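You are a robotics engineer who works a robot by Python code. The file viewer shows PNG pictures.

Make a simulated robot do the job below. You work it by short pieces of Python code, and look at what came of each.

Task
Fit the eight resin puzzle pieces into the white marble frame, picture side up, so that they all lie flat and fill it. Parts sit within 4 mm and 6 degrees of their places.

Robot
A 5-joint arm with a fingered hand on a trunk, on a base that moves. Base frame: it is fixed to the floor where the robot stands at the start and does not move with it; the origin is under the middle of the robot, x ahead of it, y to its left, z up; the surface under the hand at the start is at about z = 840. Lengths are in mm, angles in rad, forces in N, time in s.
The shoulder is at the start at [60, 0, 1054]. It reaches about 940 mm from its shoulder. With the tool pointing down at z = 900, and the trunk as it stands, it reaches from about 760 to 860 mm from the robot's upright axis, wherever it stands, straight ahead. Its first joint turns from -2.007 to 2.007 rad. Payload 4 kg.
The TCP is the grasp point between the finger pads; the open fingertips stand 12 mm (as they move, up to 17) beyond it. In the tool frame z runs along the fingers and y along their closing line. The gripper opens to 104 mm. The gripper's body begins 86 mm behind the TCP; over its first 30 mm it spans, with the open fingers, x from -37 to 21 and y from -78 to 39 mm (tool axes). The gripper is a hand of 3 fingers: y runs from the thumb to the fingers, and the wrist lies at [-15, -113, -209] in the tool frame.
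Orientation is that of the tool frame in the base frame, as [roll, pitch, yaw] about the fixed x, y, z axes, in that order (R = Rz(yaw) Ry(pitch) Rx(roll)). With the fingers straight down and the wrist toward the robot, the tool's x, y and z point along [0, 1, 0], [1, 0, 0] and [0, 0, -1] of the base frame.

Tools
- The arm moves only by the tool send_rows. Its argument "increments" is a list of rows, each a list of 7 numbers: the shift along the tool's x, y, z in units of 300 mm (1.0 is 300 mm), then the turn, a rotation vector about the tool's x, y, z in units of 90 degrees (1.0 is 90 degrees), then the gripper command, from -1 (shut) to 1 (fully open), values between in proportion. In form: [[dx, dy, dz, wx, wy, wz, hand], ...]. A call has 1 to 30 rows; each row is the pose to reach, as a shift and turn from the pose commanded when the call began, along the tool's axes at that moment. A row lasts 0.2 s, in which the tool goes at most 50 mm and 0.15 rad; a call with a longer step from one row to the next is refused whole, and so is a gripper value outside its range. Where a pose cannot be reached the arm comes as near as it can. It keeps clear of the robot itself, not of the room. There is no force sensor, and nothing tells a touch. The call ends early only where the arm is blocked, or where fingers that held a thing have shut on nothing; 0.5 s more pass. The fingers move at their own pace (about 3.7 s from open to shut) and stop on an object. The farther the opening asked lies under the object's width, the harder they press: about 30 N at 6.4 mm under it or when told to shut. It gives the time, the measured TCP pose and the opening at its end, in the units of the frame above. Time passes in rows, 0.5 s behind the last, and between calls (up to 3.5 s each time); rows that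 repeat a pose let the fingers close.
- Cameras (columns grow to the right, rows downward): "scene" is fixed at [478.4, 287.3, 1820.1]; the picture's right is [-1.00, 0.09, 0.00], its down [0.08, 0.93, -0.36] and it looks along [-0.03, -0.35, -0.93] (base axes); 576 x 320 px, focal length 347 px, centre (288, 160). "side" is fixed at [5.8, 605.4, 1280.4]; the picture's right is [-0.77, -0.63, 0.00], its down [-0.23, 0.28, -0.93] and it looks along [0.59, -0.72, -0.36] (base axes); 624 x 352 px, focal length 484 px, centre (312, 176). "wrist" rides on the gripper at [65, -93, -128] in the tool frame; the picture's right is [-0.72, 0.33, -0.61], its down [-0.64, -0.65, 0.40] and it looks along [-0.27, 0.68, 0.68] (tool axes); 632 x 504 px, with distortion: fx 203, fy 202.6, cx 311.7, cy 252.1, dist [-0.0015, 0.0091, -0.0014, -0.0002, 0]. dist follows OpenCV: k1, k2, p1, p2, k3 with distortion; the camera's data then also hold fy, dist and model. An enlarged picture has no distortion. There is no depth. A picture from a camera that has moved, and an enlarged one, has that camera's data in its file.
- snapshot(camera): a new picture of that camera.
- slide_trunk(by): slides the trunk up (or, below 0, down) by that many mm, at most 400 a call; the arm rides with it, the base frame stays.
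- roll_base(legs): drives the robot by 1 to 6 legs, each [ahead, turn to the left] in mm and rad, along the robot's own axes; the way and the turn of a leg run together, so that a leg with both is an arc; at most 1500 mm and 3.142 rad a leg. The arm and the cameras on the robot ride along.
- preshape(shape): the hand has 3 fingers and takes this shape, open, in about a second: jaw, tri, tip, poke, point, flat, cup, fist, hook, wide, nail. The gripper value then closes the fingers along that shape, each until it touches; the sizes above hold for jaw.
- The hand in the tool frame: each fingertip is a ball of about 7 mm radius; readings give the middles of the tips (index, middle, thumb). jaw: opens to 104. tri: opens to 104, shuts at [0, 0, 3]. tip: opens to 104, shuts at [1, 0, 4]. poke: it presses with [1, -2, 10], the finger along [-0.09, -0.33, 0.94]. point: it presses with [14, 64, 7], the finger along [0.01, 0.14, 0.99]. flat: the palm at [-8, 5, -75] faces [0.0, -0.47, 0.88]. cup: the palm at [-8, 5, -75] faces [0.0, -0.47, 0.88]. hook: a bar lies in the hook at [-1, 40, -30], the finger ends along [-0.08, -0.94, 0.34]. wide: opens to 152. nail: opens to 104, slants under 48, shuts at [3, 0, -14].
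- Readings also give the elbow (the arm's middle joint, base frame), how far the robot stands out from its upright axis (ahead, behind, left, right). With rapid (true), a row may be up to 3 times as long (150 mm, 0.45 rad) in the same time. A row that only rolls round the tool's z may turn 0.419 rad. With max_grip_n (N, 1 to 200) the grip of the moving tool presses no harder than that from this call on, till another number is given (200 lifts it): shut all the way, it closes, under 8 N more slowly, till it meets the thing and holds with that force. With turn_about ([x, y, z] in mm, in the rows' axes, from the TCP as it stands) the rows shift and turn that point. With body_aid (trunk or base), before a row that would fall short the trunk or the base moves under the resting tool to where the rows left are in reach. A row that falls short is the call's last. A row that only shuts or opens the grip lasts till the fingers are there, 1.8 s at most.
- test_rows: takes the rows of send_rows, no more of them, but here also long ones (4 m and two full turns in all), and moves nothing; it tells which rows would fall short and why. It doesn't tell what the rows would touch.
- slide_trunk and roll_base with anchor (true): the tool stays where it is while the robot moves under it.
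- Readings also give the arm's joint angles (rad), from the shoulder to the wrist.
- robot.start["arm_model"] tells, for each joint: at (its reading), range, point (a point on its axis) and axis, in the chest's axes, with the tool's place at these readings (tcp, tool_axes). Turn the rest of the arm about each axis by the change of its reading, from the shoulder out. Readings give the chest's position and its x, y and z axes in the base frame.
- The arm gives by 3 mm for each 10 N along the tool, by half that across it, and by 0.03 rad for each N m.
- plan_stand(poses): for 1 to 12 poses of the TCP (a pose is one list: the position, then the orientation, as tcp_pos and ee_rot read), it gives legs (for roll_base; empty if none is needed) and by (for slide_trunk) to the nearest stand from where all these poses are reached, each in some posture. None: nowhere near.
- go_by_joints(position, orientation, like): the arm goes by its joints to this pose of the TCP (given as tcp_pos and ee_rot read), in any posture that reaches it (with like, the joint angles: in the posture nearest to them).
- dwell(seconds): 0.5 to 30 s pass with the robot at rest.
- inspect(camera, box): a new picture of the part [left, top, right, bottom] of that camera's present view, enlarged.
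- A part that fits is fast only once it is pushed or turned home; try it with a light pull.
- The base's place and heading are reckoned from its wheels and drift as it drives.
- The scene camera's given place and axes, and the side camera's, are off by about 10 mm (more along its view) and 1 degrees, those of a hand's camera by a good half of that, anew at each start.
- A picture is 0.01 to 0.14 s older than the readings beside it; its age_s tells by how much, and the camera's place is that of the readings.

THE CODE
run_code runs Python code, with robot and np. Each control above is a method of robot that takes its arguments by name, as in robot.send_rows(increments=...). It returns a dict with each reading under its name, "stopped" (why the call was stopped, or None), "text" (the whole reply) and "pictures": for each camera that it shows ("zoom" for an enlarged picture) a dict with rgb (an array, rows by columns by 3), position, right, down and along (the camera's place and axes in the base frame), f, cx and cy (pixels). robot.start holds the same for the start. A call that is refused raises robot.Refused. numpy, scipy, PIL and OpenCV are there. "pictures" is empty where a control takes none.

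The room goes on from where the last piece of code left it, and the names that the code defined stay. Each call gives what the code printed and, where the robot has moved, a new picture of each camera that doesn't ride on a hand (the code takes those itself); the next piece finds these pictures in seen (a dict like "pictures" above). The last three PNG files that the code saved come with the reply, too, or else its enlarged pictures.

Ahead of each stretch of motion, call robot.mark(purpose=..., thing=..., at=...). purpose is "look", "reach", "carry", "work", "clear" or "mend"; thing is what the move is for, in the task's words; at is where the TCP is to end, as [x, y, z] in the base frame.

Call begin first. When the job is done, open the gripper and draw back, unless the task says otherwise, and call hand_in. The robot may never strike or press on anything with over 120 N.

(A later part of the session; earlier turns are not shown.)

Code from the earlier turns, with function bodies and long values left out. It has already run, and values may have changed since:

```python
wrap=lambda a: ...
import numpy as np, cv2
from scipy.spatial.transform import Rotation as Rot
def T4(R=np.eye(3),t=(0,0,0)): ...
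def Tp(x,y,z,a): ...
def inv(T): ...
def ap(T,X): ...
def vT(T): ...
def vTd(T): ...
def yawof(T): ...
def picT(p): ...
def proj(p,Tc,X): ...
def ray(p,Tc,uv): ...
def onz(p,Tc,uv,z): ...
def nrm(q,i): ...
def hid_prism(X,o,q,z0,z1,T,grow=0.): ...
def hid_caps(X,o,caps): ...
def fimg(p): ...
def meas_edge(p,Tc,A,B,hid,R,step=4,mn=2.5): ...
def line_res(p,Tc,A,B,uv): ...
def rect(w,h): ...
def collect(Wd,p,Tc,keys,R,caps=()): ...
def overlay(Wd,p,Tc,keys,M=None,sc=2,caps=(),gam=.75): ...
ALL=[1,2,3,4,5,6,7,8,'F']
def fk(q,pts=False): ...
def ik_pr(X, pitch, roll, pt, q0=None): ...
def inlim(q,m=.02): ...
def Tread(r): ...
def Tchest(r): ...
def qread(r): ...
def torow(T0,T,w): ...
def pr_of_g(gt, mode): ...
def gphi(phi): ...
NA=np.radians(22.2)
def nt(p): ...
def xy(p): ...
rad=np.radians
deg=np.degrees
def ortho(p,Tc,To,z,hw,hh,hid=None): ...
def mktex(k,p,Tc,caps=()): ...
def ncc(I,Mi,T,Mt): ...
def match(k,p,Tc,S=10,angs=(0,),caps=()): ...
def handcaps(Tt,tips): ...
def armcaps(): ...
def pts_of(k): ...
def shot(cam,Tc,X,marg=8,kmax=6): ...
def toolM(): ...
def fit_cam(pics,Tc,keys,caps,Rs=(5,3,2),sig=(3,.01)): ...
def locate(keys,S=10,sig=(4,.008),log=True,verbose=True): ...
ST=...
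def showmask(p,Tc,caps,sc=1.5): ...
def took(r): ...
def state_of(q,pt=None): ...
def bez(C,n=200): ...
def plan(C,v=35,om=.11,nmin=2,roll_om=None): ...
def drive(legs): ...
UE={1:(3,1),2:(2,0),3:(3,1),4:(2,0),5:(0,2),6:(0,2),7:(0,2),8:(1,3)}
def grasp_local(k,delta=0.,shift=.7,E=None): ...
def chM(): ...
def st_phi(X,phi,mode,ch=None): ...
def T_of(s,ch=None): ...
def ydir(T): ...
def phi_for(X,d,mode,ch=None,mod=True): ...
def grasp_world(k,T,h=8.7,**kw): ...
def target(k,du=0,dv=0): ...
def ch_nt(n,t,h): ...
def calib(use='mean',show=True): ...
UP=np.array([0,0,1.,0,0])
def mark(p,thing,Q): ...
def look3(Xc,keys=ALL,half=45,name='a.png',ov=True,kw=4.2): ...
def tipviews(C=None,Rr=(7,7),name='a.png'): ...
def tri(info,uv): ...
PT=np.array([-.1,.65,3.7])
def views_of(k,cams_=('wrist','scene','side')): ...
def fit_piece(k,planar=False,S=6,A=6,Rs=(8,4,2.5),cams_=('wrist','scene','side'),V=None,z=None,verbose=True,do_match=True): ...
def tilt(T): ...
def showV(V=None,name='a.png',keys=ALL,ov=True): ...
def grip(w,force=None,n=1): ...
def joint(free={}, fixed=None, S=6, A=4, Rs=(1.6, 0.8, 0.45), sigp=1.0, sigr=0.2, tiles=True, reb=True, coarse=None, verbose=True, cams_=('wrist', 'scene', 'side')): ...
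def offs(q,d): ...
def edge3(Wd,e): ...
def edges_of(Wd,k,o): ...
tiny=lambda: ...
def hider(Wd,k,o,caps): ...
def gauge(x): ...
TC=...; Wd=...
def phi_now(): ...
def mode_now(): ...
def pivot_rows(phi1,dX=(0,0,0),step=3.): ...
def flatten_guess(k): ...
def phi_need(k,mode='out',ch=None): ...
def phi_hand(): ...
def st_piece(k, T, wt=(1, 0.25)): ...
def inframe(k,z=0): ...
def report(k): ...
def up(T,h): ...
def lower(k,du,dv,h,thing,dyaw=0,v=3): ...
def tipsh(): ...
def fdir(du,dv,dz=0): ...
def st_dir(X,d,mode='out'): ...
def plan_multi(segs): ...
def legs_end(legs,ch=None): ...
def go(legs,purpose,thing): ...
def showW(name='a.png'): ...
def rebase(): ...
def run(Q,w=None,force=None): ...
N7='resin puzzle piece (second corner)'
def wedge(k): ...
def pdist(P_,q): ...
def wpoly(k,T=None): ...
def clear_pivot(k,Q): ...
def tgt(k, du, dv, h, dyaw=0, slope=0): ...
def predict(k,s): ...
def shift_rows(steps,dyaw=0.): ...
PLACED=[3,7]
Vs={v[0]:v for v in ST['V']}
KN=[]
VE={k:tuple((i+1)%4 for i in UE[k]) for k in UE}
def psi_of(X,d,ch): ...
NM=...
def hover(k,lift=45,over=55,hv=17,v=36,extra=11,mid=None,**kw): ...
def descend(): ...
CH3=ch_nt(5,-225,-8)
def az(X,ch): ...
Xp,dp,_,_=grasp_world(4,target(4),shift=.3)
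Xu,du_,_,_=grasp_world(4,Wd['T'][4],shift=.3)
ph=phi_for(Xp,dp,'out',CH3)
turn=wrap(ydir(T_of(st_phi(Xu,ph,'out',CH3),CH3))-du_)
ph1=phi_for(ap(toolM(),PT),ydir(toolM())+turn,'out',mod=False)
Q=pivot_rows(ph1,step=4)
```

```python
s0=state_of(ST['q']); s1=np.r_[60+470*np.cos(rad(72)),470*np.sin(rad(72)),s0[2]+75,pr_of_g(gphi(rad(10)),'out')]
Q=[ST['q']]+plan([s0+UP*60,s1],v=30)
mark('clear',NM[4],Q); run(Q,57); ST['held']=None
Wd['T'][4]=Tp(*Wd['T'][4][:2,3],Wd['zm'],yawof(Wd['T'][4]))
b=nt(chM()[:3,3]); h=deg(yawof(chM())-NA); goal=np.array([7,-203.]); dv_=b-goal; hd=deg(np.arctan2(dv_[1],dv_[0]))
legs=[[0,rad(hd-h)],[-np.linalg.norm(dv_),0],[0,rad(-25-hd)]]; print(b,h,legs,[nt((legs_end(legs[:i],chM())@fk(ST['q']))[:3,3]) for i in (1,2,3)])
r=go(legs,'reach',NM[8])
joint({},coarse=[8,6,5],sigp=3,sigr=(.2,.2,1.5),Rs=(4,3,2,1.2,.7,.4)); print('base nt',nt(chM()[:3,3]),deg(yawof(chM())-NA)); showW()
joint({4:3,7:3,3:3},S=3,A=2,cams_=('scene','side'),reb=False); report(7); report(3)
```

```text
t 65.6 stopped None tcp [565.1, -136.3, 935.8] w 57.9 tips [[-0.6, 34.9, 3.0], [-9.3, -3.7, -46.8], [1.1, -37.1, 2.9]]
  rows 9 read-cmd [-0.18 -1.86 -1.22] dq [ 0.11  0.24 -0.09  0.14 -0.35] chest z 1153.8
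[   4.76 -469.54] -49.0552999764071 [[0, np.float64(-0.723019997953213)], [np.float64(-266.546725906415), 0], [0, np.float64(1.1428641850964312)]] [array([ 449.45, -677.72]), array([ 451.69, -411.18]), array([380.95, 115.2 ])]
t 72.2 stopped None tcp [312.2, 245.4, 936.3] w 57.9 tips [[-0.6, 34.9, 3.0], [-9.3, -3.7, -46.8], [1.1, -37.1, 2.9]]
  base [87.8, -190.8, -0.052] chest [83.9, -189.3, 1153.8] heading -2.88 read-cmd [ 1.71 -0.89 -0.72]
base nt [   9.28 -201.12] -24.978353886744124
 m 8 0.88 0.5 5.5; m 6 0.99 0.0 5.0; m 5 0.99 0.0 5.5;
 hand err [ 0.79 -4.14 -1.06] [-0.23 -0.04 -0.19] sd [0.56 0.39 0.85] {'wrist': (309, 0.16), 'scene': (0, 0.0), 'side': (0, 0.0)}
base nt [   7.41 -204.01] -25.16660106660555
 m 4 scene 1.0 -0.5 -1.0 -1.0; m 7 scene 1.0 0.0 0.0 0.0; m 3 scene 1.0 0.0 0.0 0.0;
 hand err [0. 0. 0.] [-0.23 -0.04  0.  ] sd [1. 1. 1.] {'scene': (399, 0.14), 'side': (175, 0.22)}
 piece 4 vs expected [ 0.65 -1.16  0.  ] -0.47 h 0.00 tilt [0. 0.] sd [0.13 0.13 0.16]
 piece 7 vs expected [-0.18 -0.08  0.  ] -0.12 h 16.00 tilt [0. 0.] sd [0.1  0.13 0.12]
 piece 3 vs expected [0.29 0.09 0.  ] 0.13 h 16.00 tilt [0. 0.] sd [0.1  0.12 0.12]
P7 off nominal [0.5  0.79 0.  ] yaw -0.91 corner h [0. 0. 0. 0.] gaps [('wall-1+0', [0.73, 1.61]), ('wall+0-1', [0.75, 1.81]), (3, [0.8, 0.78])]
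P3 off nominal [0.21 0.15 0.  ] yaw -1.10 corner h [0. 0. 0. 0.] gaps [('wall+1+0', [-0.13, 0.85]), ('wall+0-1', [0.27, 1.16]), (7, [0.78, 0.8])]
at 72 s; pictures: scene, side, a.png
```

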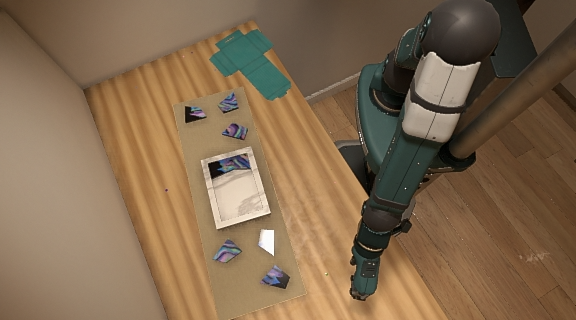

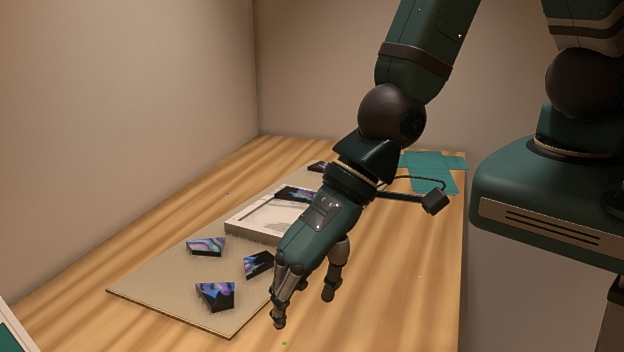

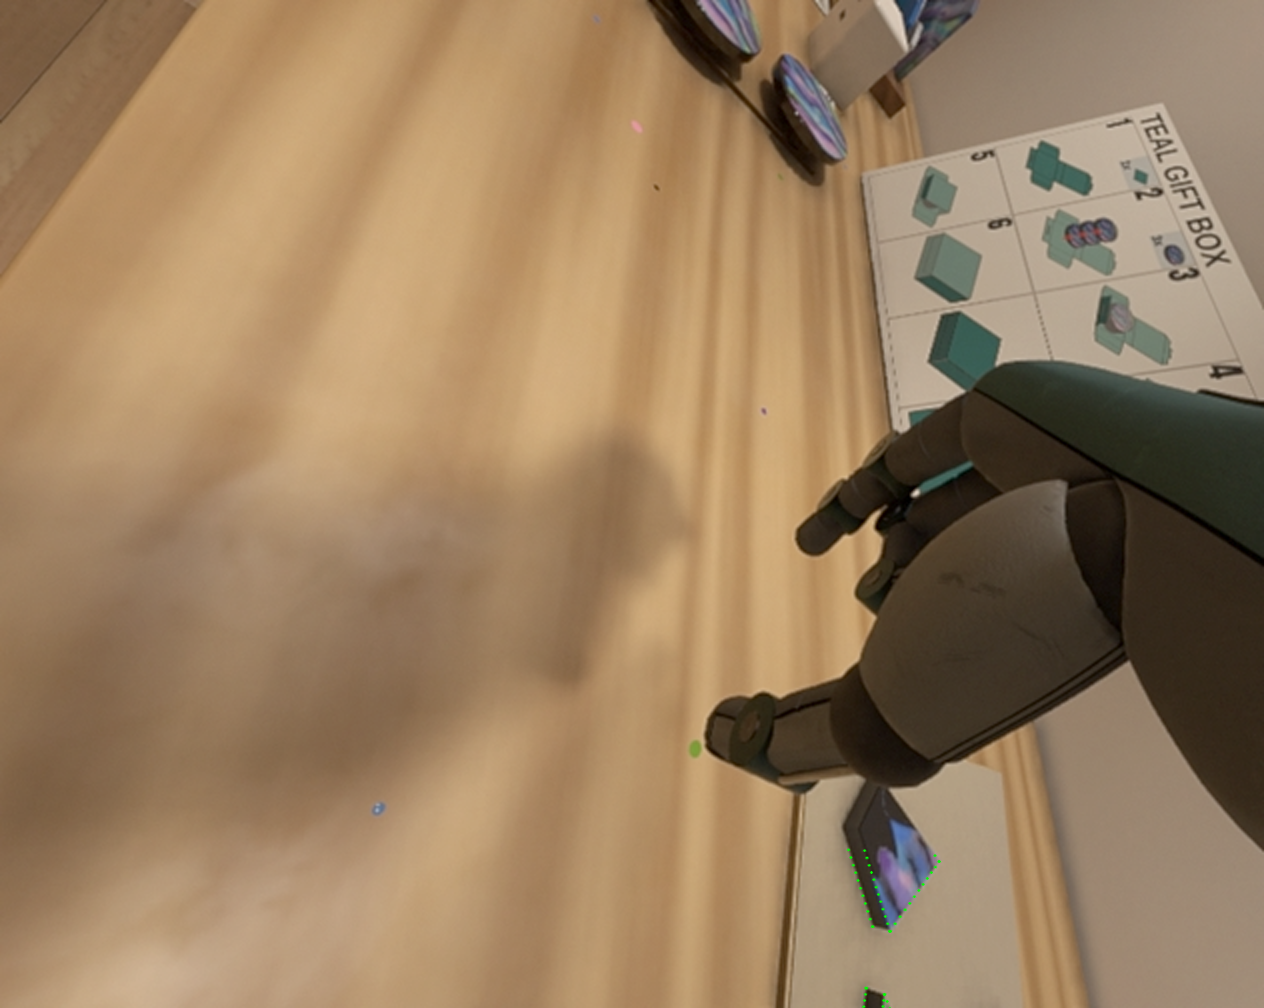

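```python
hover(8,lift=0,over=50,shift=2,h=8.4,E=VE[8],v=34)
joint({8:3},S=6,A=2,sigp=2,Rs=(3,2,1.2,.7,.4))
descend()
r=grip(0,4); ST['held']=8; ST['G']=inv(toolM())@Wd['T'][8]
Q=pivot_rows(rad(-43),step=4); cl=clear_pivot(8,Q); print(cl); assert min(cl.values())>5
mark('work',NM[8]+', turned on the mat',Q); run(Q)
flatten_guess(8); joint({8:6},A=5,S=6); print('turned',deg(yawof(Wd['T'][8]))); showV()
Xg,d,w,mg=grasp_world(8,Wd['T'][8],shift=2); print(deg(phi_for(Xg,d,'out')),w,mg)
```

```text
phi 7.9 w 46.6 margin 16.3
[82, 80, 75, 70, 64, 56, 46, 34, 25]
t 74.5 stopped None tcp [499.6, 221.3, 878.3] w 57.9 tips [[-0.6, 34.9, 3.0], [-9.3, -3.7, -46.8], [1.1, -37.1, 2.9]]
  rows 9 read-cmd [ 1.62  0.17 -0.57] dq [-0.06  0.08 -0.3   0.59 -0.36] chest z 1153.8
 m 8 wrist 0.89 0.0 -1.0 1.0;
 hand err [-0.52  0.41  0.98] [-0.24  0.    0.02] sd [0.13 0.16 0.22] {'wrist': (718, 0.22), 'scene': (30, 0.21), 'side': (206, 0.13)}
 piece 8 vs expected [ 0.08 -0.01  0.  ] -0.0 h 0.00 tilt [0. 0.] sd [0.09 0.06 0.07]
t 75.8 stopped None tcp [500.0, 220.8, 861.4] w 57.9 tips [[-0.6, 34.9, 3.0], [-9.3, -3.7, -46.8], [1.1, -37.1, 2.9]]
  rows 5 read-cmd [1.42 0.1  0.51] dq [-0.01  0.04 -0.33  0.61 -0.41] chest z 1153.8

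 hand err [0.38 0.18 0.54] [-0.24 -0.06 -0.  ] sd [0.14 0.14 0.2 ] {'wrist': (651, 0.25), 'scene': (32, 0.19), 'side': (183, 0.13)}
 piece 8 vs expected [ 0.02 -0.01  0.  ] 0.0 h 0.00 tilt [0. 0.] sd [0.09 0.06 0.06]
contact line toward wide end of COM -0.19 height 8.94 along -1.43 off bisector -82.8
t 77.1 stopped None tcp [499.6, 220.5, 861.1] w 42.0 tips [[-0.4, 27.1, 4.0], [-8.3, -3.4, -50.8], [-0.1, -31.3, 2.8]]
  rows 1 read-cmd [ 1.02 -0.2   0.21] dq [-0.01  0.04 -0.22  0.49 -0.41] chest z 1153.8
{6: 23.7}
t 80.4 stopped None tcp [499.4, 217.4, 859.1] w 42.0 tips [[-0.4, 27.1, 4.0], [-9.3, -3.3, -54.8], [1.4, -30.3, 3.6]]
  rows 14 read-cmd [ 0.48 -1.07 -0.92] dq [ 0.02  0.05 -0.04  0.01 -0.44] chest z 1153.9
 m 8 wrist 0.96 2.0 -1.5 2.0;
 hand err [-1.06 -0.39 -1.2 ] [-0.03  0.02  0.01] sd [0.21 0.33 0.57] {'wrist': (157, 0.1), 'scene': (62, 0.28), 'side': (141, 0.15)}
 piece 8 vs expected [-2.28 -3.04  0.05] 1.31 h 0.05 tilt [-0.08  0.04] sd [0.12 0.09 0.13 0.12 0.11 0.12]
 pinch in piece [-1.78  0.98  7.7 ] phi in hand -43.05
turned -54.641467086724006
33.24203015331537 59.102041746720744 7.962854145234152
at 80 s; pictures: scene, side, a.png
```

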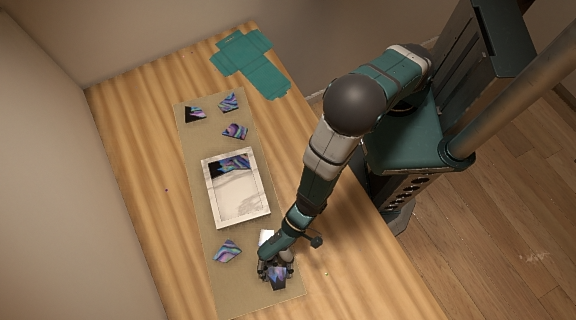

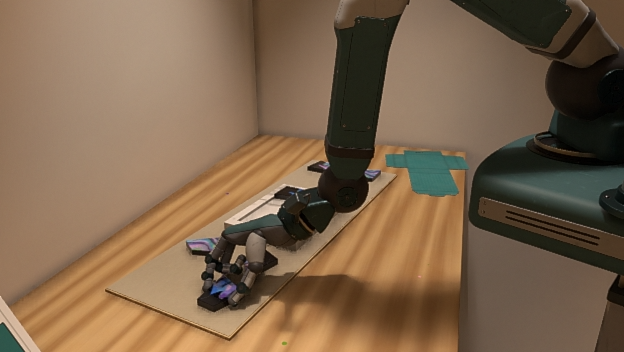

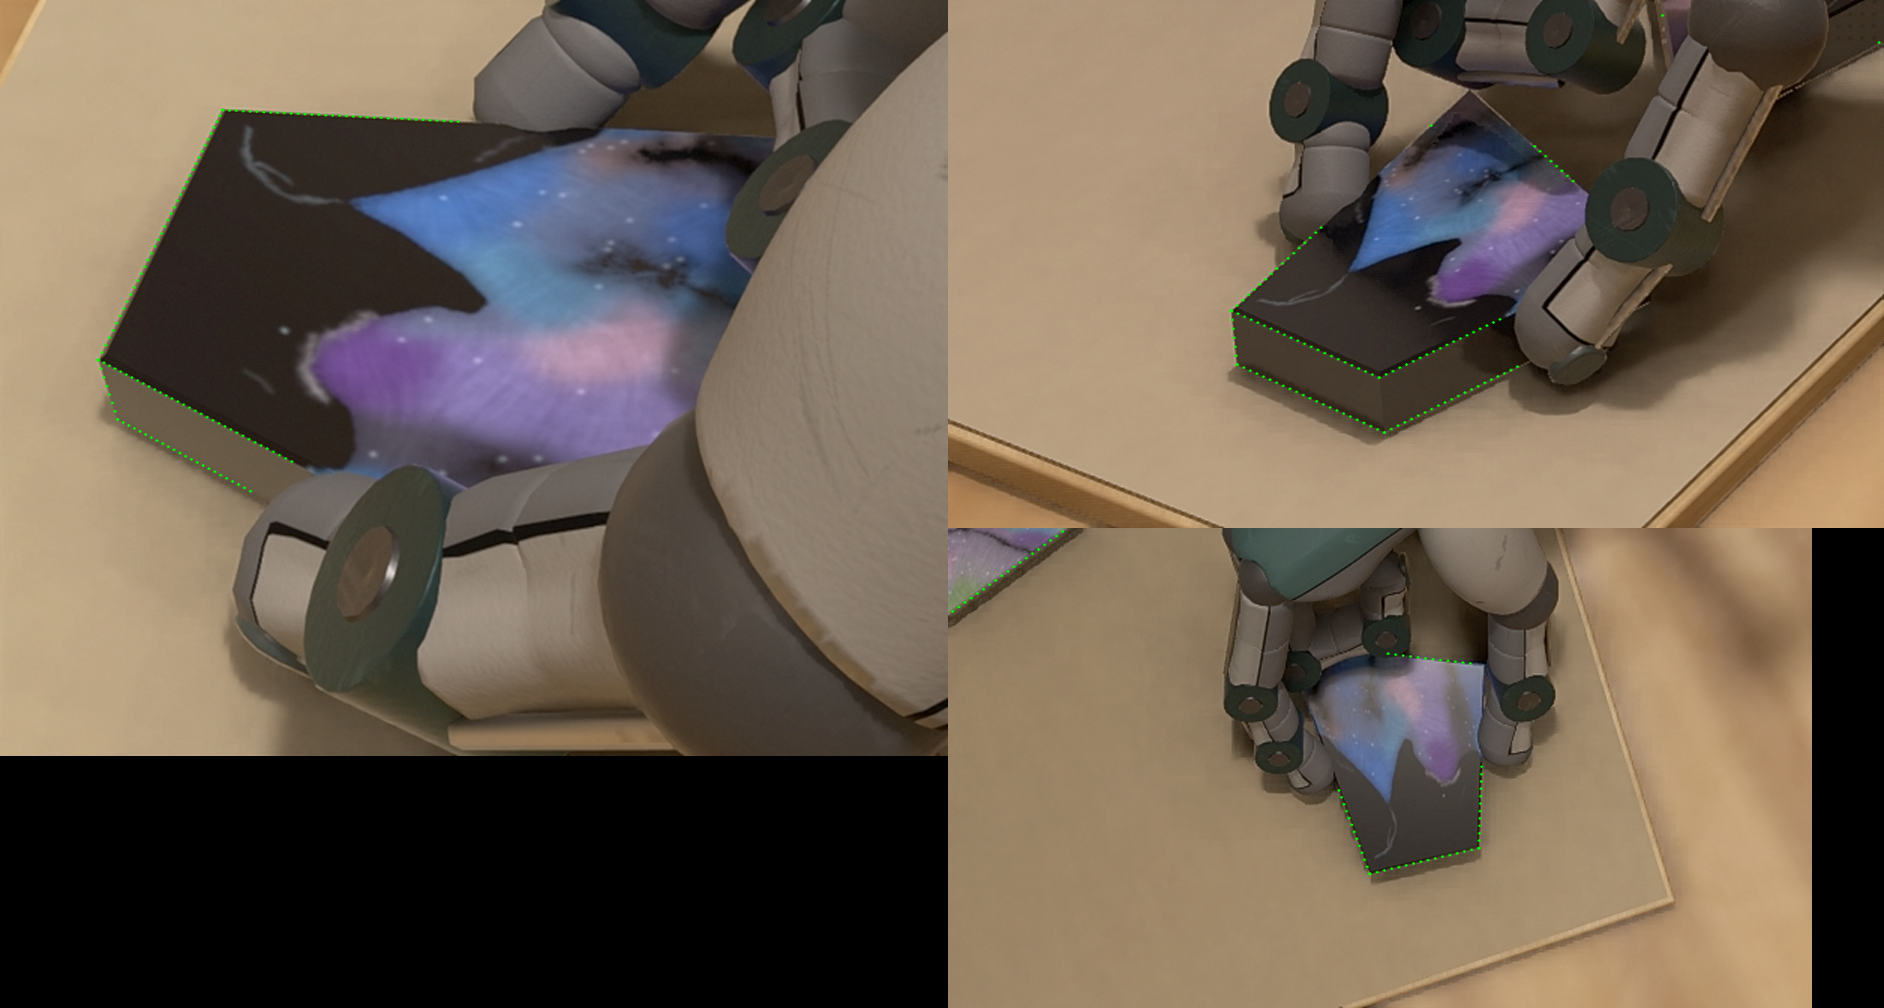

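```python
ST['held']=None; Wd['T'][8]=Tp(*Wd['T'][8][:2,3],Wd['zm'],yawof(Wd['T'][8]))
kw=dict(shift=1.8,h=8.3); ST['gr']=(8,kw)
Xg,d,w,mg=grasp_world(8,Wd['T'][8],**kw); sg=st_dir(Xg,d); s0=state_of(ST['q'])
Q=[ST['q']]+plan([s0+UP*30,s0+UP*34,sg+UP*34,sg+UP*17],v=20,om=.135)
print([(round(float(ap(chM()@fk(q),PT)[2]-Wd['zm'])),round(deg(ydir(chM()@fk(q))))) for q in Q])
mark('reach',NM[8],Q); run(Q,np.r_[56,56,np.linspace(56,w+11,len(Q)-2)])
joint({8:3},S=5,A=3,sigp=2,Rs=(3,2,1.2,.7,.4)); showV()
```

```text
[(8, 3), (14, 3), (25, 4), (32, 9), (35, 14), (37, 19), (38, 25), (38, 31), (38, 38), (38, 44), (38, 51), (37, 58), (37, 64), (36, 70), (34, 76), (32, 82), (29, 86), (25, 87)]
t 85.1 stopped None tcp [499.4, 221.7, 876.0] w 71.2 tips [[-0.5, 40.6, 4.5], [-8.6, -4.0, -46.7], [0.1, -43.0, 3.8]]
  rows 18 read-cmd [ 1.1  -0.28 -1.84] dq [ 0.01  0.33 -0.3   0.22 -0.49] chest z 1153.8
 m 8 wrist 0.88 0.0 0.0 1.0;
 hand err [ 1.18  0.29 -0.75] [-0.22 -0.09  0.04] sd [0.13 0.11 0.21] {'wrist': (859, 0.15), 'scene': (79, 0.58), 'side': (191, 0.26)}
 piece 8 vs expected [ 0.02 -0.02  0.  ] 0.15 h 0.00 tilt [0. 0.] sd [0.1  0.08 0.11]
at 85 s; pictures: scene, side, a.png
```

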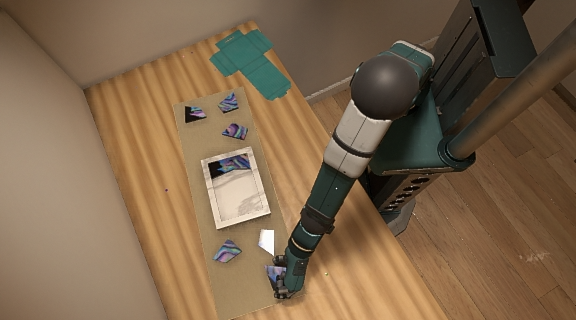

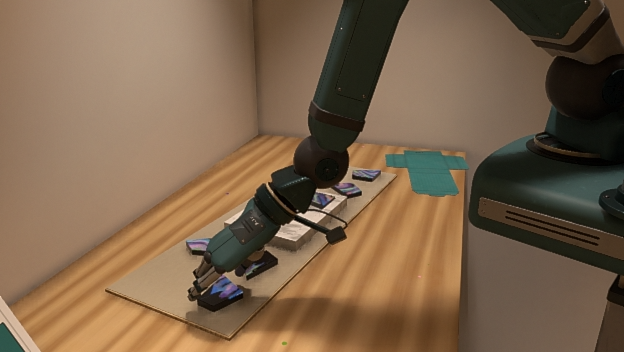

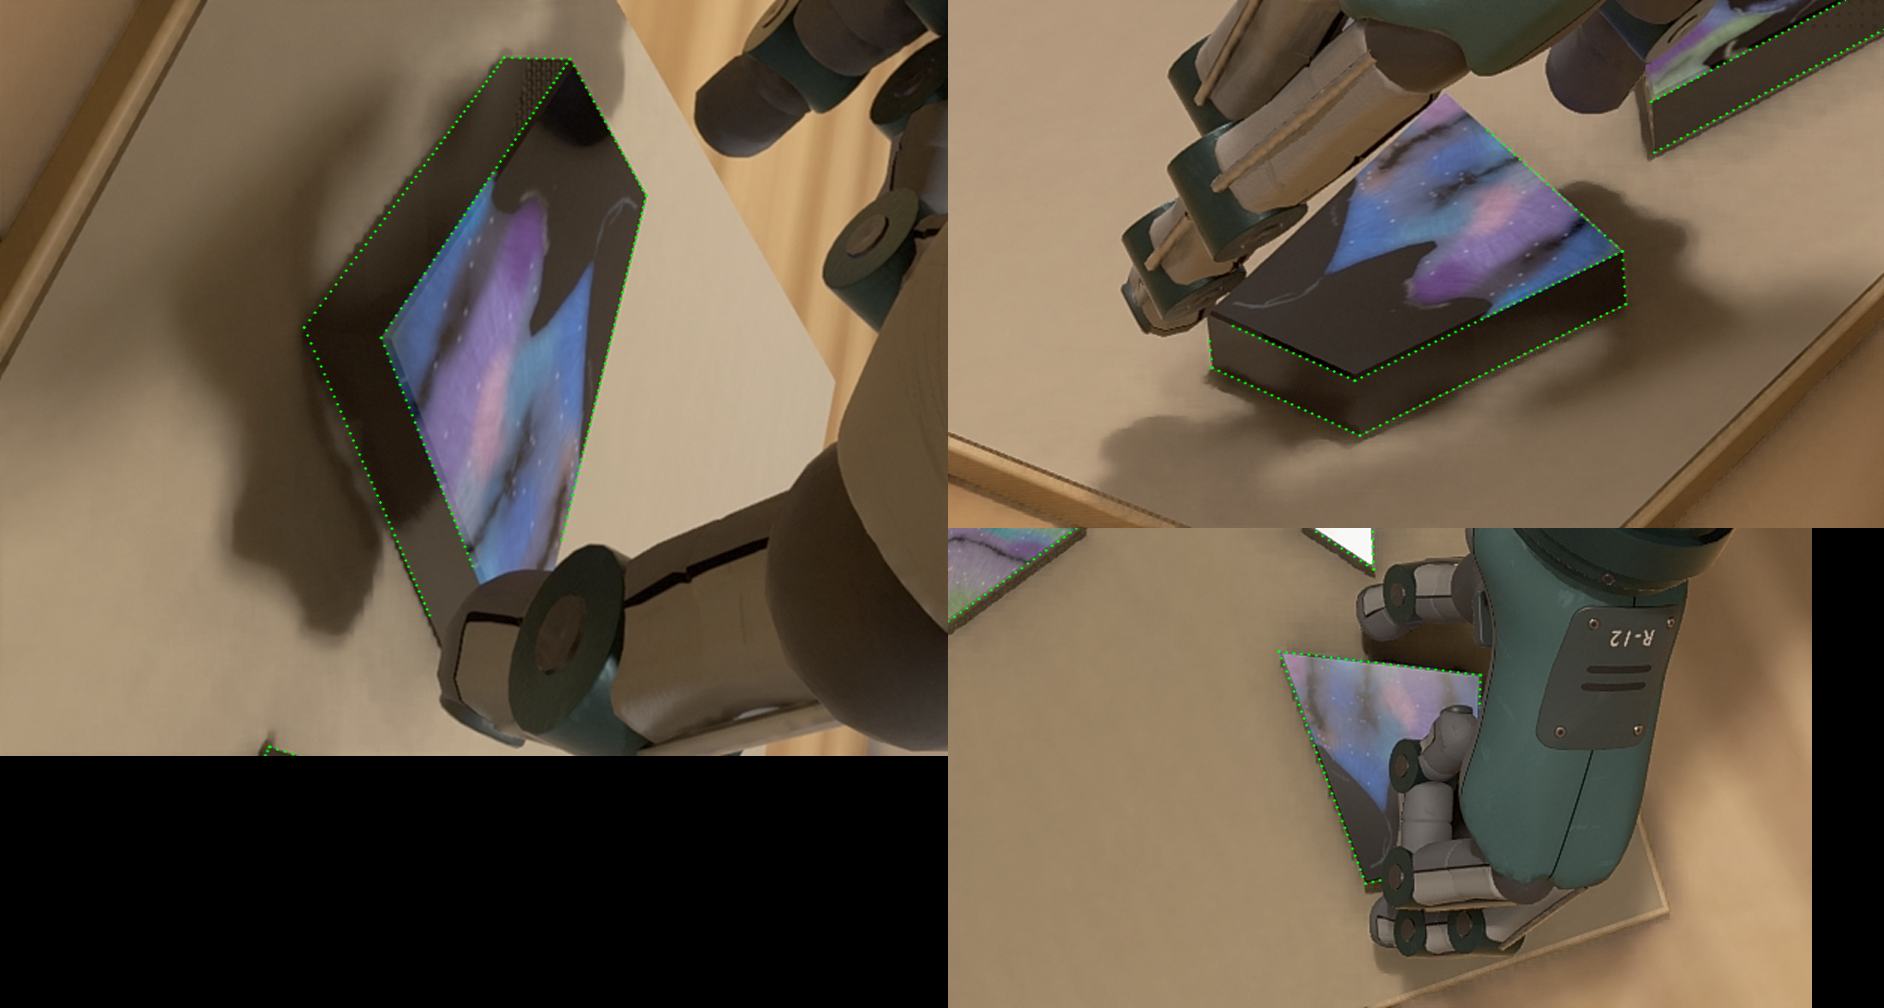

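```python
def tipclear(k,kw,extra):
    Xg,d,w,mg=grasp_world(k,Wd['T'][k],**kw); T=T_of(st_dir(Xg,d)); c=(w+extra+1)/2+7.35; tp=ap(T,[[0,c,4],[0,-c,3]])[:,:2]
    return min(pdist(tp,wpoly(j)).min()-9.5 for j in ALL if j!=k and j not in PLACED),w
c,w=tipclear(8,kw,8); print('clear',c); assert c>3
ST['w']=w+8
descend()
r=grip(0,5); ST['held']=8; ST['G']=inv(toolM())@Wd['T'][8]
pn=phi_need(8); Q=pivot_rows(pn-rad(.5),[*xy([0,4]),0],step=4); cl=clear_pivot(8,Q); print(deg(pn),cl); assert min(cl.values())>3
mark('carry',NM[8]+', turned on the mat',Q); run(Q)
flatten_guess(8); joint({8:6},A=5,S=6); wedge(8); print('need',deg(phi_need(8)),'have',deg(phi_hand())); showV()
```

```text
clear 5.968768591836646
t 86.4 stopped None tcp [499.4, 220.5, 860.5] w 68.8 tips [[-0.5, 40.6, 4.5], [-8.6, -4.0, -46.7], [-0.6, -42.1, 2.9]]
  rows 5 read-cmd [ 2.27 -1.16 -1.09] dq [ 0.08  0.14 -0.21  0.35 -0.43] chest z 1153.8

 hand err [ 0.14 -0.72  0.41] [-0.27 -0.03 -0.09] sd [0.17 0.1  0.24] {'wrist': (730, 0.18), 'scene': (79, 0.55), 'side': (142, 0.42)}
 piece 8 vs expected [0.03 0.06 0.  ] 0.2 h 0.00 tilt [0. 0.] sd [0.12 0.1  0.14]
contact line toward wide end of COM 1.96 height 8.71 along -0.78 off bisector -0.3
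t 87.7 stopped None tcp [499.4, 220.5, 860.5] w 54.7 tips [[-0.5, 33.1, 3.9], [-8.4, -4.2, -51.6], [0.1, -38.7, 3.0]]
  rows 1 read-cmd [ 2.27 -1.16 -1.09] dq [ 0.08  0.14 -0.21  0.24 -0.43] chest z 1153.8
-8.588112000175535 {6: 8.8}
t 90.5 stopped None tcp [499.2, 225.1, 861.4] w 54.1 tips [[-0.5, 33.1, 3.9], [-9.3, -2.8, -57.0], [0.9, -36.6, 3.3]]
  rows 12 read-cmd [ 1.7  -0.04 -0.82] dq [ 0.04  0.26 -0.5   0.73 -0.28] chest z 1153.8
 m 8 wrist 0.89 3.0 0.0 2.0;
 hand err [-0.47  0.85 -0.13] [-0.18  0.02  0.15] sd [0.19 0.17 0.25] {'wrist': (308, 0.18), 'scene': (46, 0.23), 'side': (198, 0.19)}
 piece 8 vs expected [-2.28 -2.02  0.48] 0.3 h 0.48 tilt [1.52 0.39] sd [0.12 0.16 0.12 0.1  0.12 0.13]
 pinch in piece [-5.09  3.13  8.13] phi in hand -7.44
contact line toward wide end of COM 0.50 height 8.13 along 2.30 off bisector -0.4
need -8.786429854517632 have -7.43793896948317
at 91 s; pictures: scene, side, a.png
```

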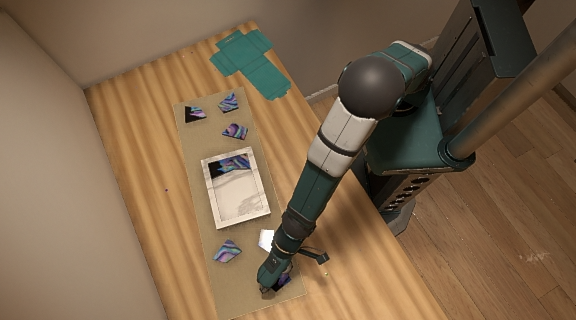

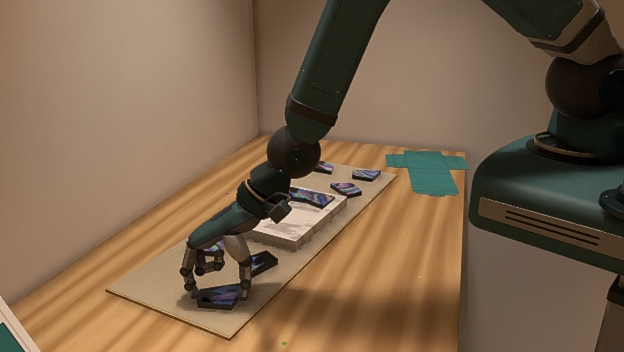

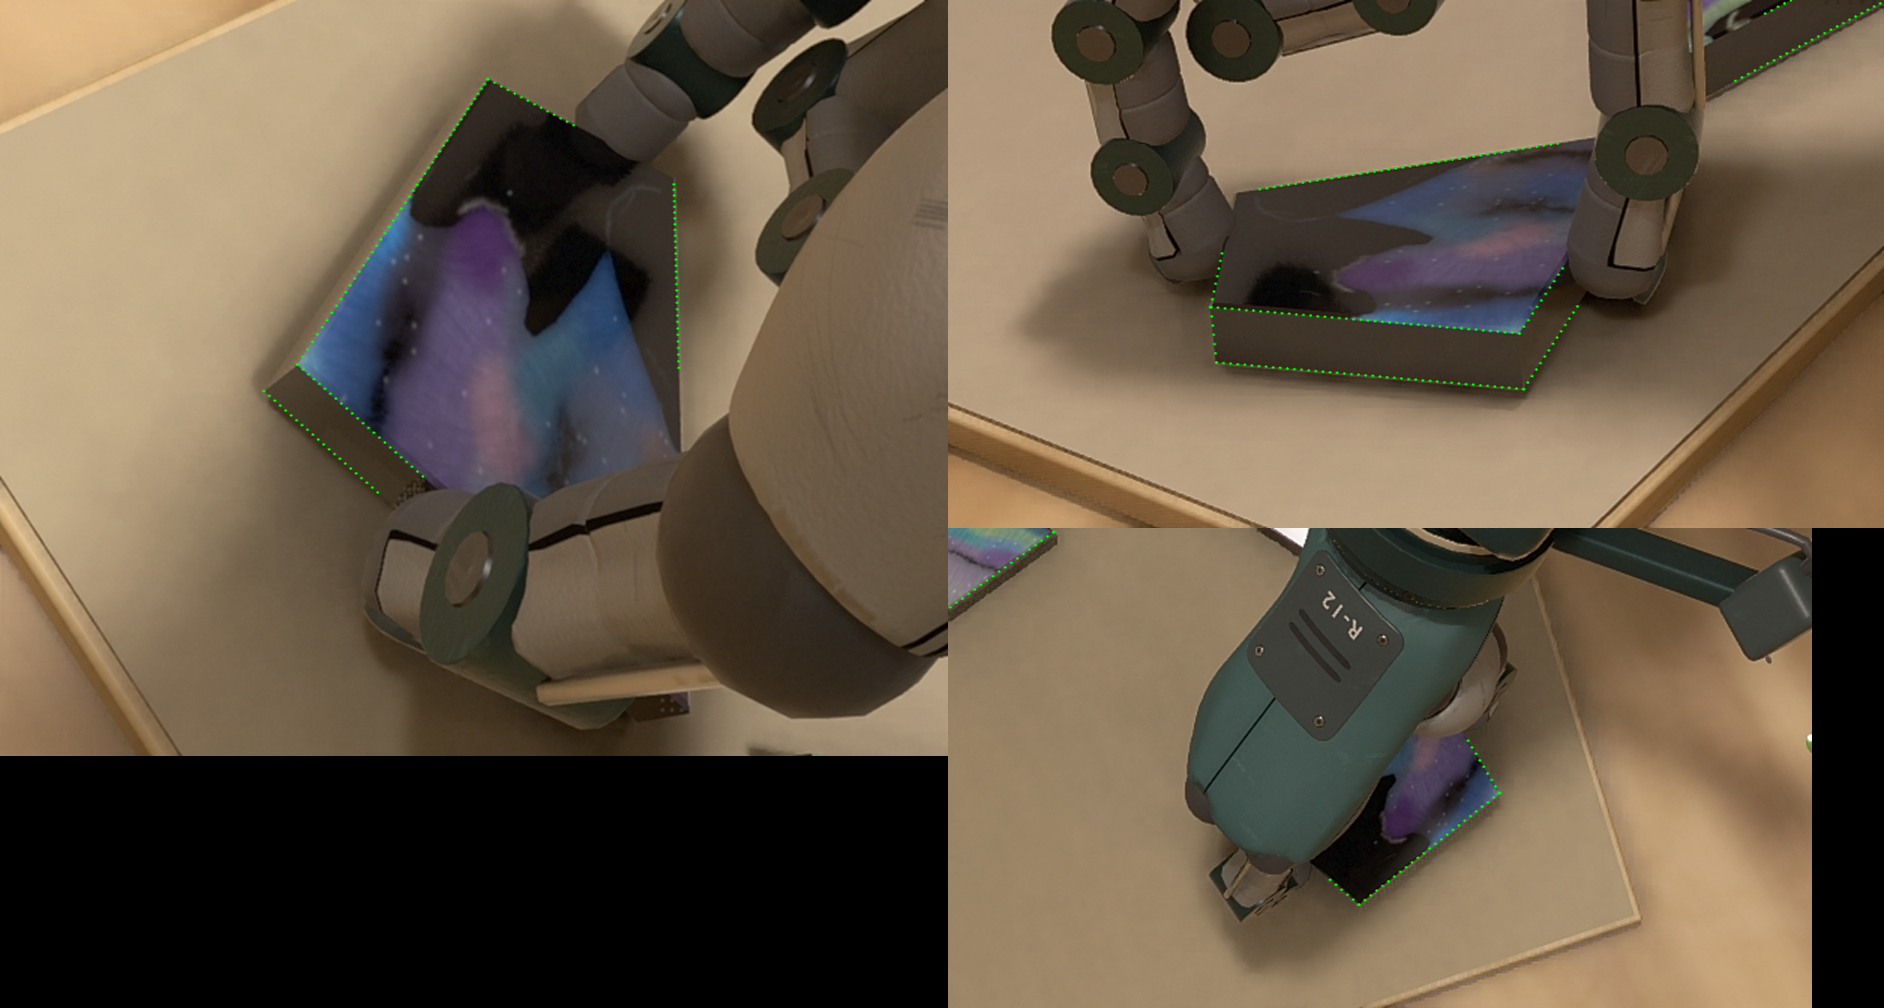

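```python
def lowest(k,q): return float(ap(chM()@fk(q)@ST['G'],np.c_[Wd['shape'][k],np.zeros(4)])[:,2].min()-Wd['zm'])
def carry(k,T,lift=55,over=24,v=36):
    s0=state_of(ST['q']); s1=st_piece(k,T,wt=(1,.05)); predict(k,s1)
    Q=plan([s0+UP*lift*.7,s0+UP*lift,s1+UP*over,s1],v=v)
    print([(round(lowest(k,q)),round(float(ap(inv(Wd['T']['F'])@chM()@fk(q),PT)[1]))) for q in Q])
    mark('carry',NM[k],Q); run(Q)
    joint({k:6},A=4,S=5,Rs=(3,2,1.2,.7,.4),sigp=2); wedge(k); report(k); tipsh(); showV()
carry(8,tgt(8,-1,2,13.5,dyaw=-.5,slope=3))
```

```text
P8 off nominal [-0.99  2.07 13.5 ] yaw -0.55 corner h [13.54 15.97 14.86 10.44] gaps [('wall+1+0', [1.51, 1.79]), (3, [3.42, 2.62])]
tip bottoms (index, thumb) u,v,h [ 64.88 -27.6   16.78  -3.22 -15.03  12.57]
[(11, 280), (29, 268), (39, 237), (43, 205), (45, 172), (46, 139), (45, 106), (44, 74), (41, 41), (37, 8), (33, -13), (26, -22)]
t 93.3 stopped None tcp [633.5, -54.8, 891.5] w 54.1 tips [[-0.5, 33.1, 3.9], [-9.3, -2.8, -57.0], [0.9, -36.6, 3.3]]
  rows 12 read-cmd [ 3.21  1.41 -0.03] dq [-0.2   0.18 -0.53  0.37 -0.06] chest z 1153.8
 m 8 wrist 0.77 -0.5 0.5 1.0;
 hand err [-0.06  3.65  1.4 ] [-0.12  0.05 -0.19] sd [0.06 0.06 0.07] {'wrist': (2086, 0.36), 'scene': (81, 0.15), 'side': (129, 0.19)}
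 piece 8 vs expected [-0.05  5.03  1.47] 0.01 h 30.95 tilt [10.47 -3.03] sd [0.07 0.11 0.08 0.08 0.08 0.09]
 pinch in piece [-4.93  3.28  8.13] phi in hand 0.54
contact line toward wide end of COM 0.72 height 8.13 along 2.27 off bisector -0.2
P8 off nominal [-0.02  7.03 14.96] yaw -0.74 corner h [18.58 20.54 15.04  7.24] gaps [('wall+1+0', [0.67, 0.85]), (3, [8.09, 8.08])]
tip bottoms (index, thumb) u,v,h [ 65.52 -24.11  18.22  -2.53 -11.32  13.93]
at 93 s; pictures: scene, side, a.png
```

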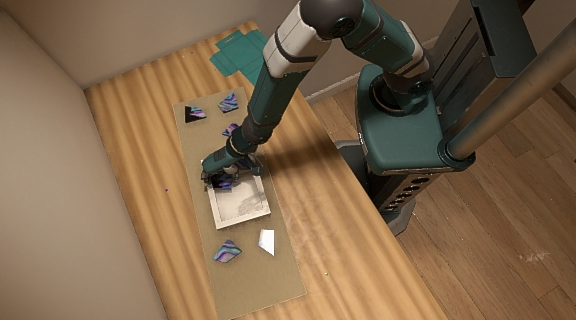

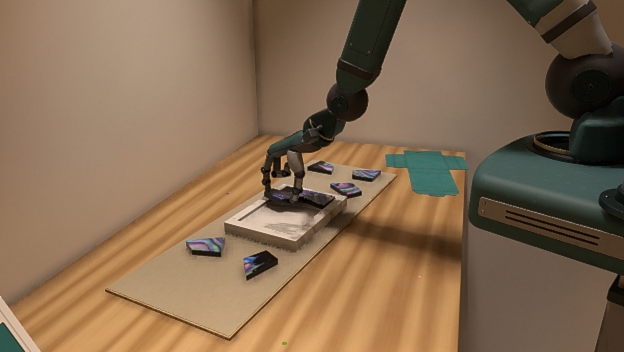

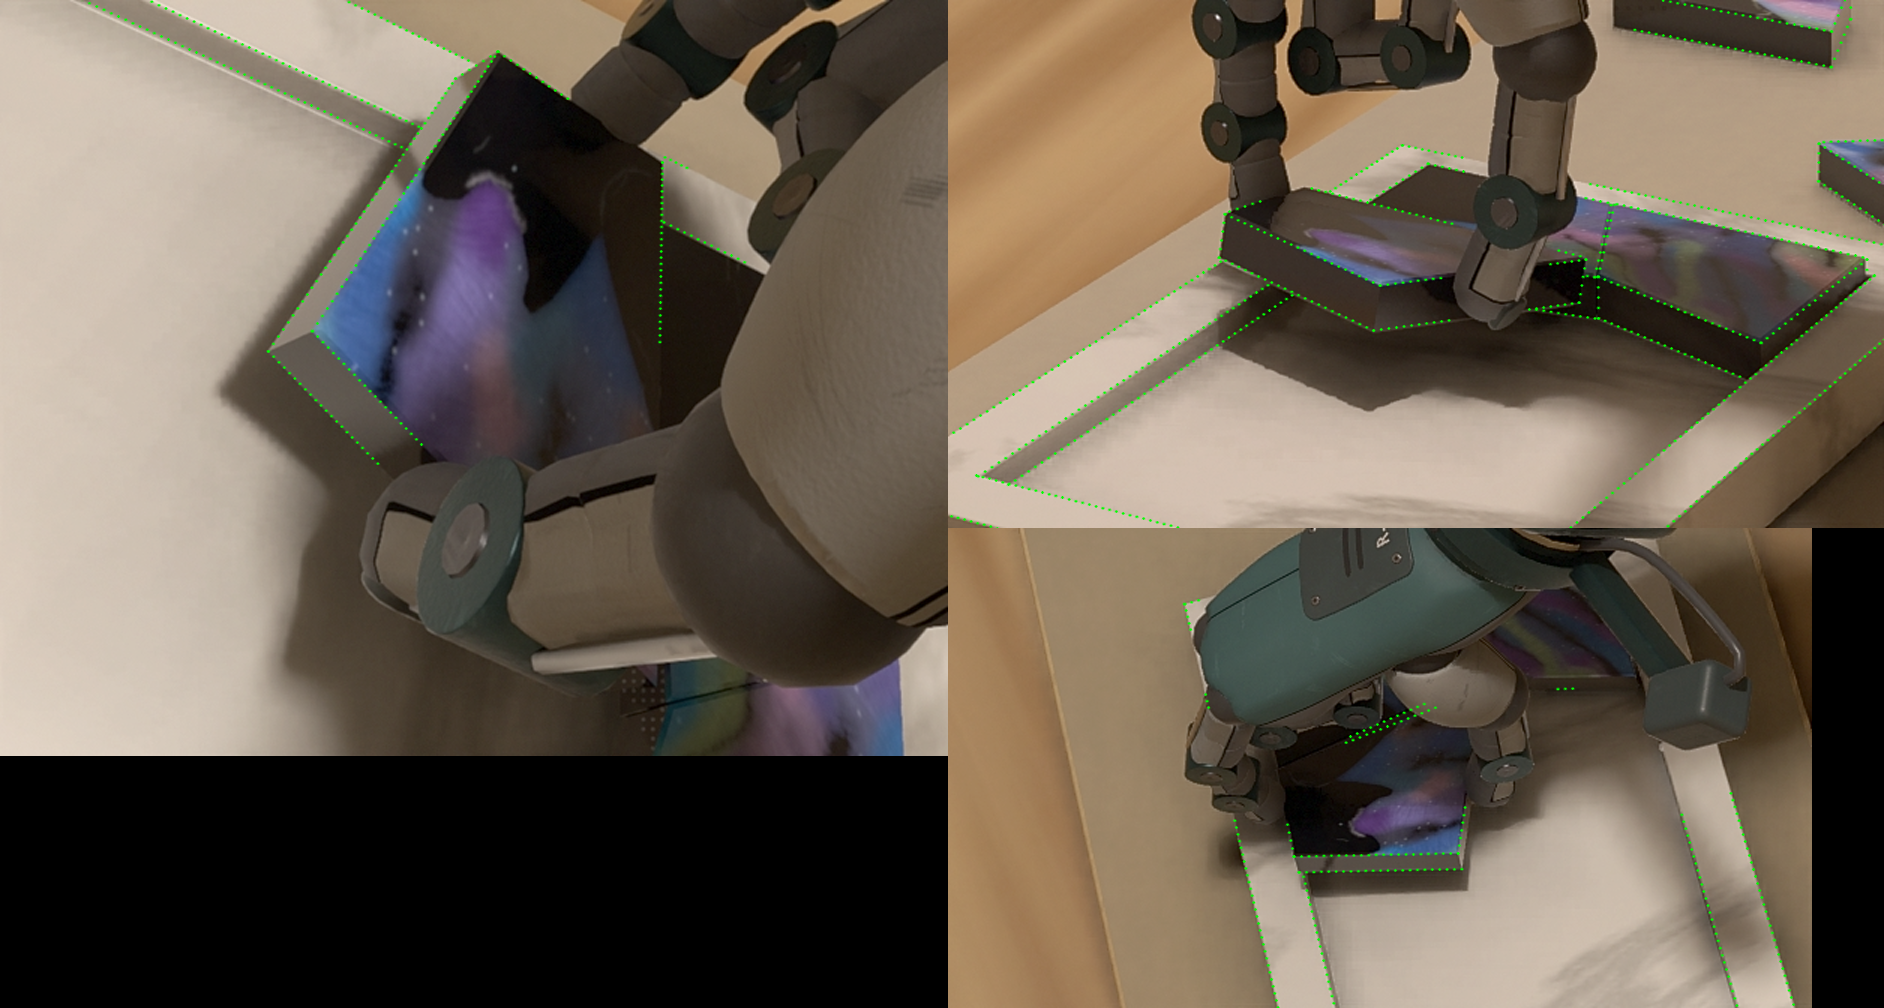

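```python
Q=shift_rows([(-.5,-3,-1.5),(-.8,-5.5,-5),(-.8,-6.2,-9),(-.8,-6.8,-11.7)])
mark('carry',NM[8],Q); run(Q)
def tilt_guess(k,a):
    Tt=toolM(); T=Tt@ST['G']; c=ap(Tt,PT); R=Rot.from_rotvec(Tt[:3,1]*rad(a)).as_matrix(); ST['G']=inv(Tt)@T4(R,c-R@c)@T
tilt_guess(8,-7)
joint({8:6},A=3,S=4,Rs=(3,2,1.2,.7,.4)); wedge(8); report(8); tipsh(); showV()
```

```text
t 94.4 stopped None tcp [633.9, -62.4, 879.8] w 54.6 tips [[-0.5, 33.1, 3.9], [-9.3, -2.8, -57.0], [-0.8, -37.0, 3.1]]
  rows 4 read-cmd [ 3.05  0.62 -0.03] dq [-0.11  0.07 -0.51  0.45 -0.34] chest z 1153.9
 m 8 wrist 0.82 0.0 -0.5 -1.0;
 hand err [ 0.19 -0.55  0.48] [-0.28  0.11  0.26] sd [0.07 0.07 0.08] {'wrist': (1798, 0.43), 'scene': (82, 0.23), 'side': (132, 0.26)}
 piece 8 vs expected [-0.15 -0.19  0.76] 0.75 h 19.95 tilt [ 3.85 -3.13] sd [0.1  0.14 0.12 0.13 0.1  0.13]
 pinch in piece [-4.92  3.82  7.86] phi in hand -5.97
contact line toward wide end of COM 1.15 height 7.86 along 2.60 off bisector -0.7
P8 off nominal [-1.16 -0.82  3.95] yaw -0.98 corner h [4.51 7.03 5.21 0.02] gaps [('wall+1+0', [1.6, 2.09]), (3, [0.36, 0.15])]
tip bottoms (index, thumb) u,v,h [ 64.99 -31.82   6.98  -3.44 -18.34   2.73]
at 94 s; pictures: scene, side, a.png
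```

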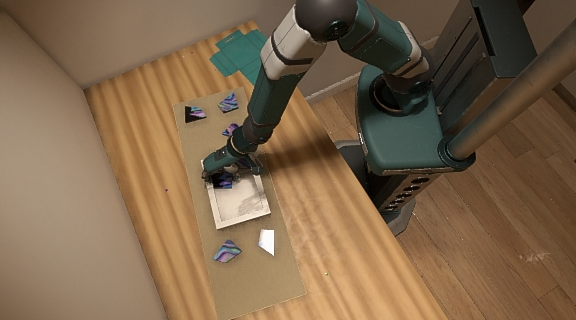

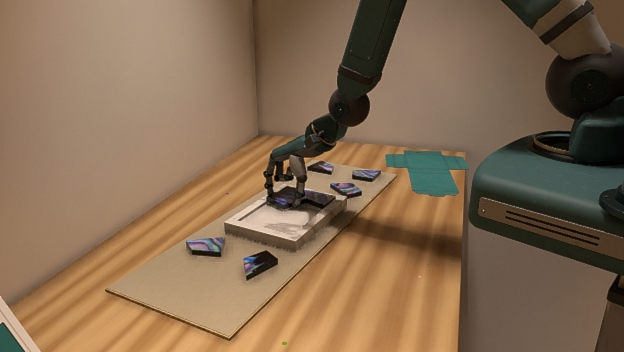

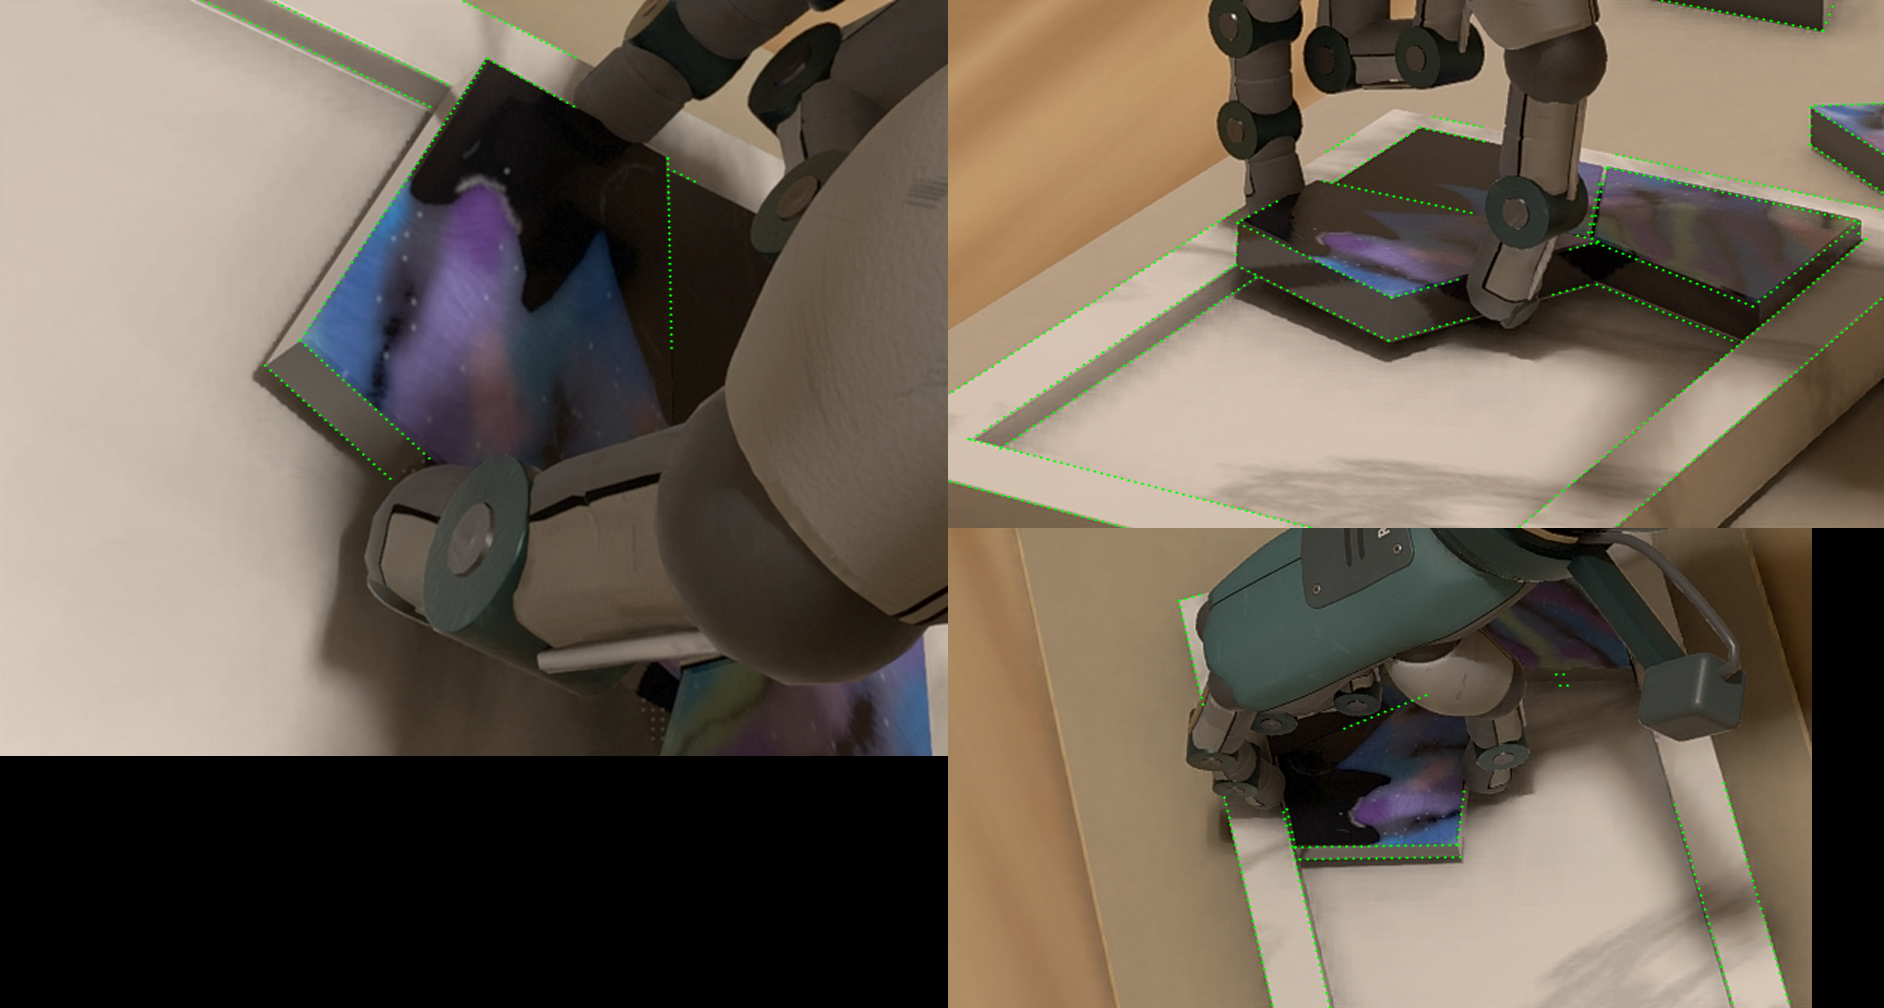

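```python
def release(k,step=(0,0,0),dw=10,guess=None):
    w=ST['r']['gripper_width']+dw; Q=shift_rows([step]*3); mark('carry',NM[k],Q); run(Q,[0,0,w])
    ST['held']=None; T=Wd['T'][k]; Wd['T'][k]=Tp(*(T[:3,3]+fdir(*step))[:2],Wd['zm']+16,yawof(T))
    joint({k:6},A=3,S=4,Rs=(3,2,1.2,.7,.4)); report(k); tipsh(); showV()
release(8,(.8,.3,-.6))
```

```text
t 96.1 stopped None tcp [634.1, -62.6, 881.1] w 64.7 tips [[-0.3, 38.3, 4.3], [-8.9, -4.6, -48.1], [1.5, -41.4, 3.0]]
  rows 3 read-cmd [ 2.53 -0.03  1.87] dq [-0.13  0.14 -0.33  0.38 -0.34] chest z 1153.8
 m 8 wrist 0.81 0.0 0.0 -2.0;
 hand err [-0.66 -0.72 -0.48] [-0.24  0.14 -0.03] sd [0.08 0.07 0.08] {'wrist': (1837, 0.51), 'scene': (93, 0.35), 'side': (138, 0.15)}
 piece 8 vs expected [-0.86 -0.78  0.01] 0.26 h 16.01 tilt [-0.05  0.03] sd [0.09 0.12 0.09 0.09 0.1  0.12]
P8 off nominal [-1.36 -1.12  0.01] yaw -0.72 corner h [-0.01 -0.03 -0.    0.05] gaps [('wall+1+0', [1.77, 2.17]), (3, [0.26, -0.39])]
tip bottoms (index, thumb) u,v,h [ 69.94 -33.08   6.17  -8.38 -17.63   1.39]
at 96 s; pictures: scene, side, a.png
```

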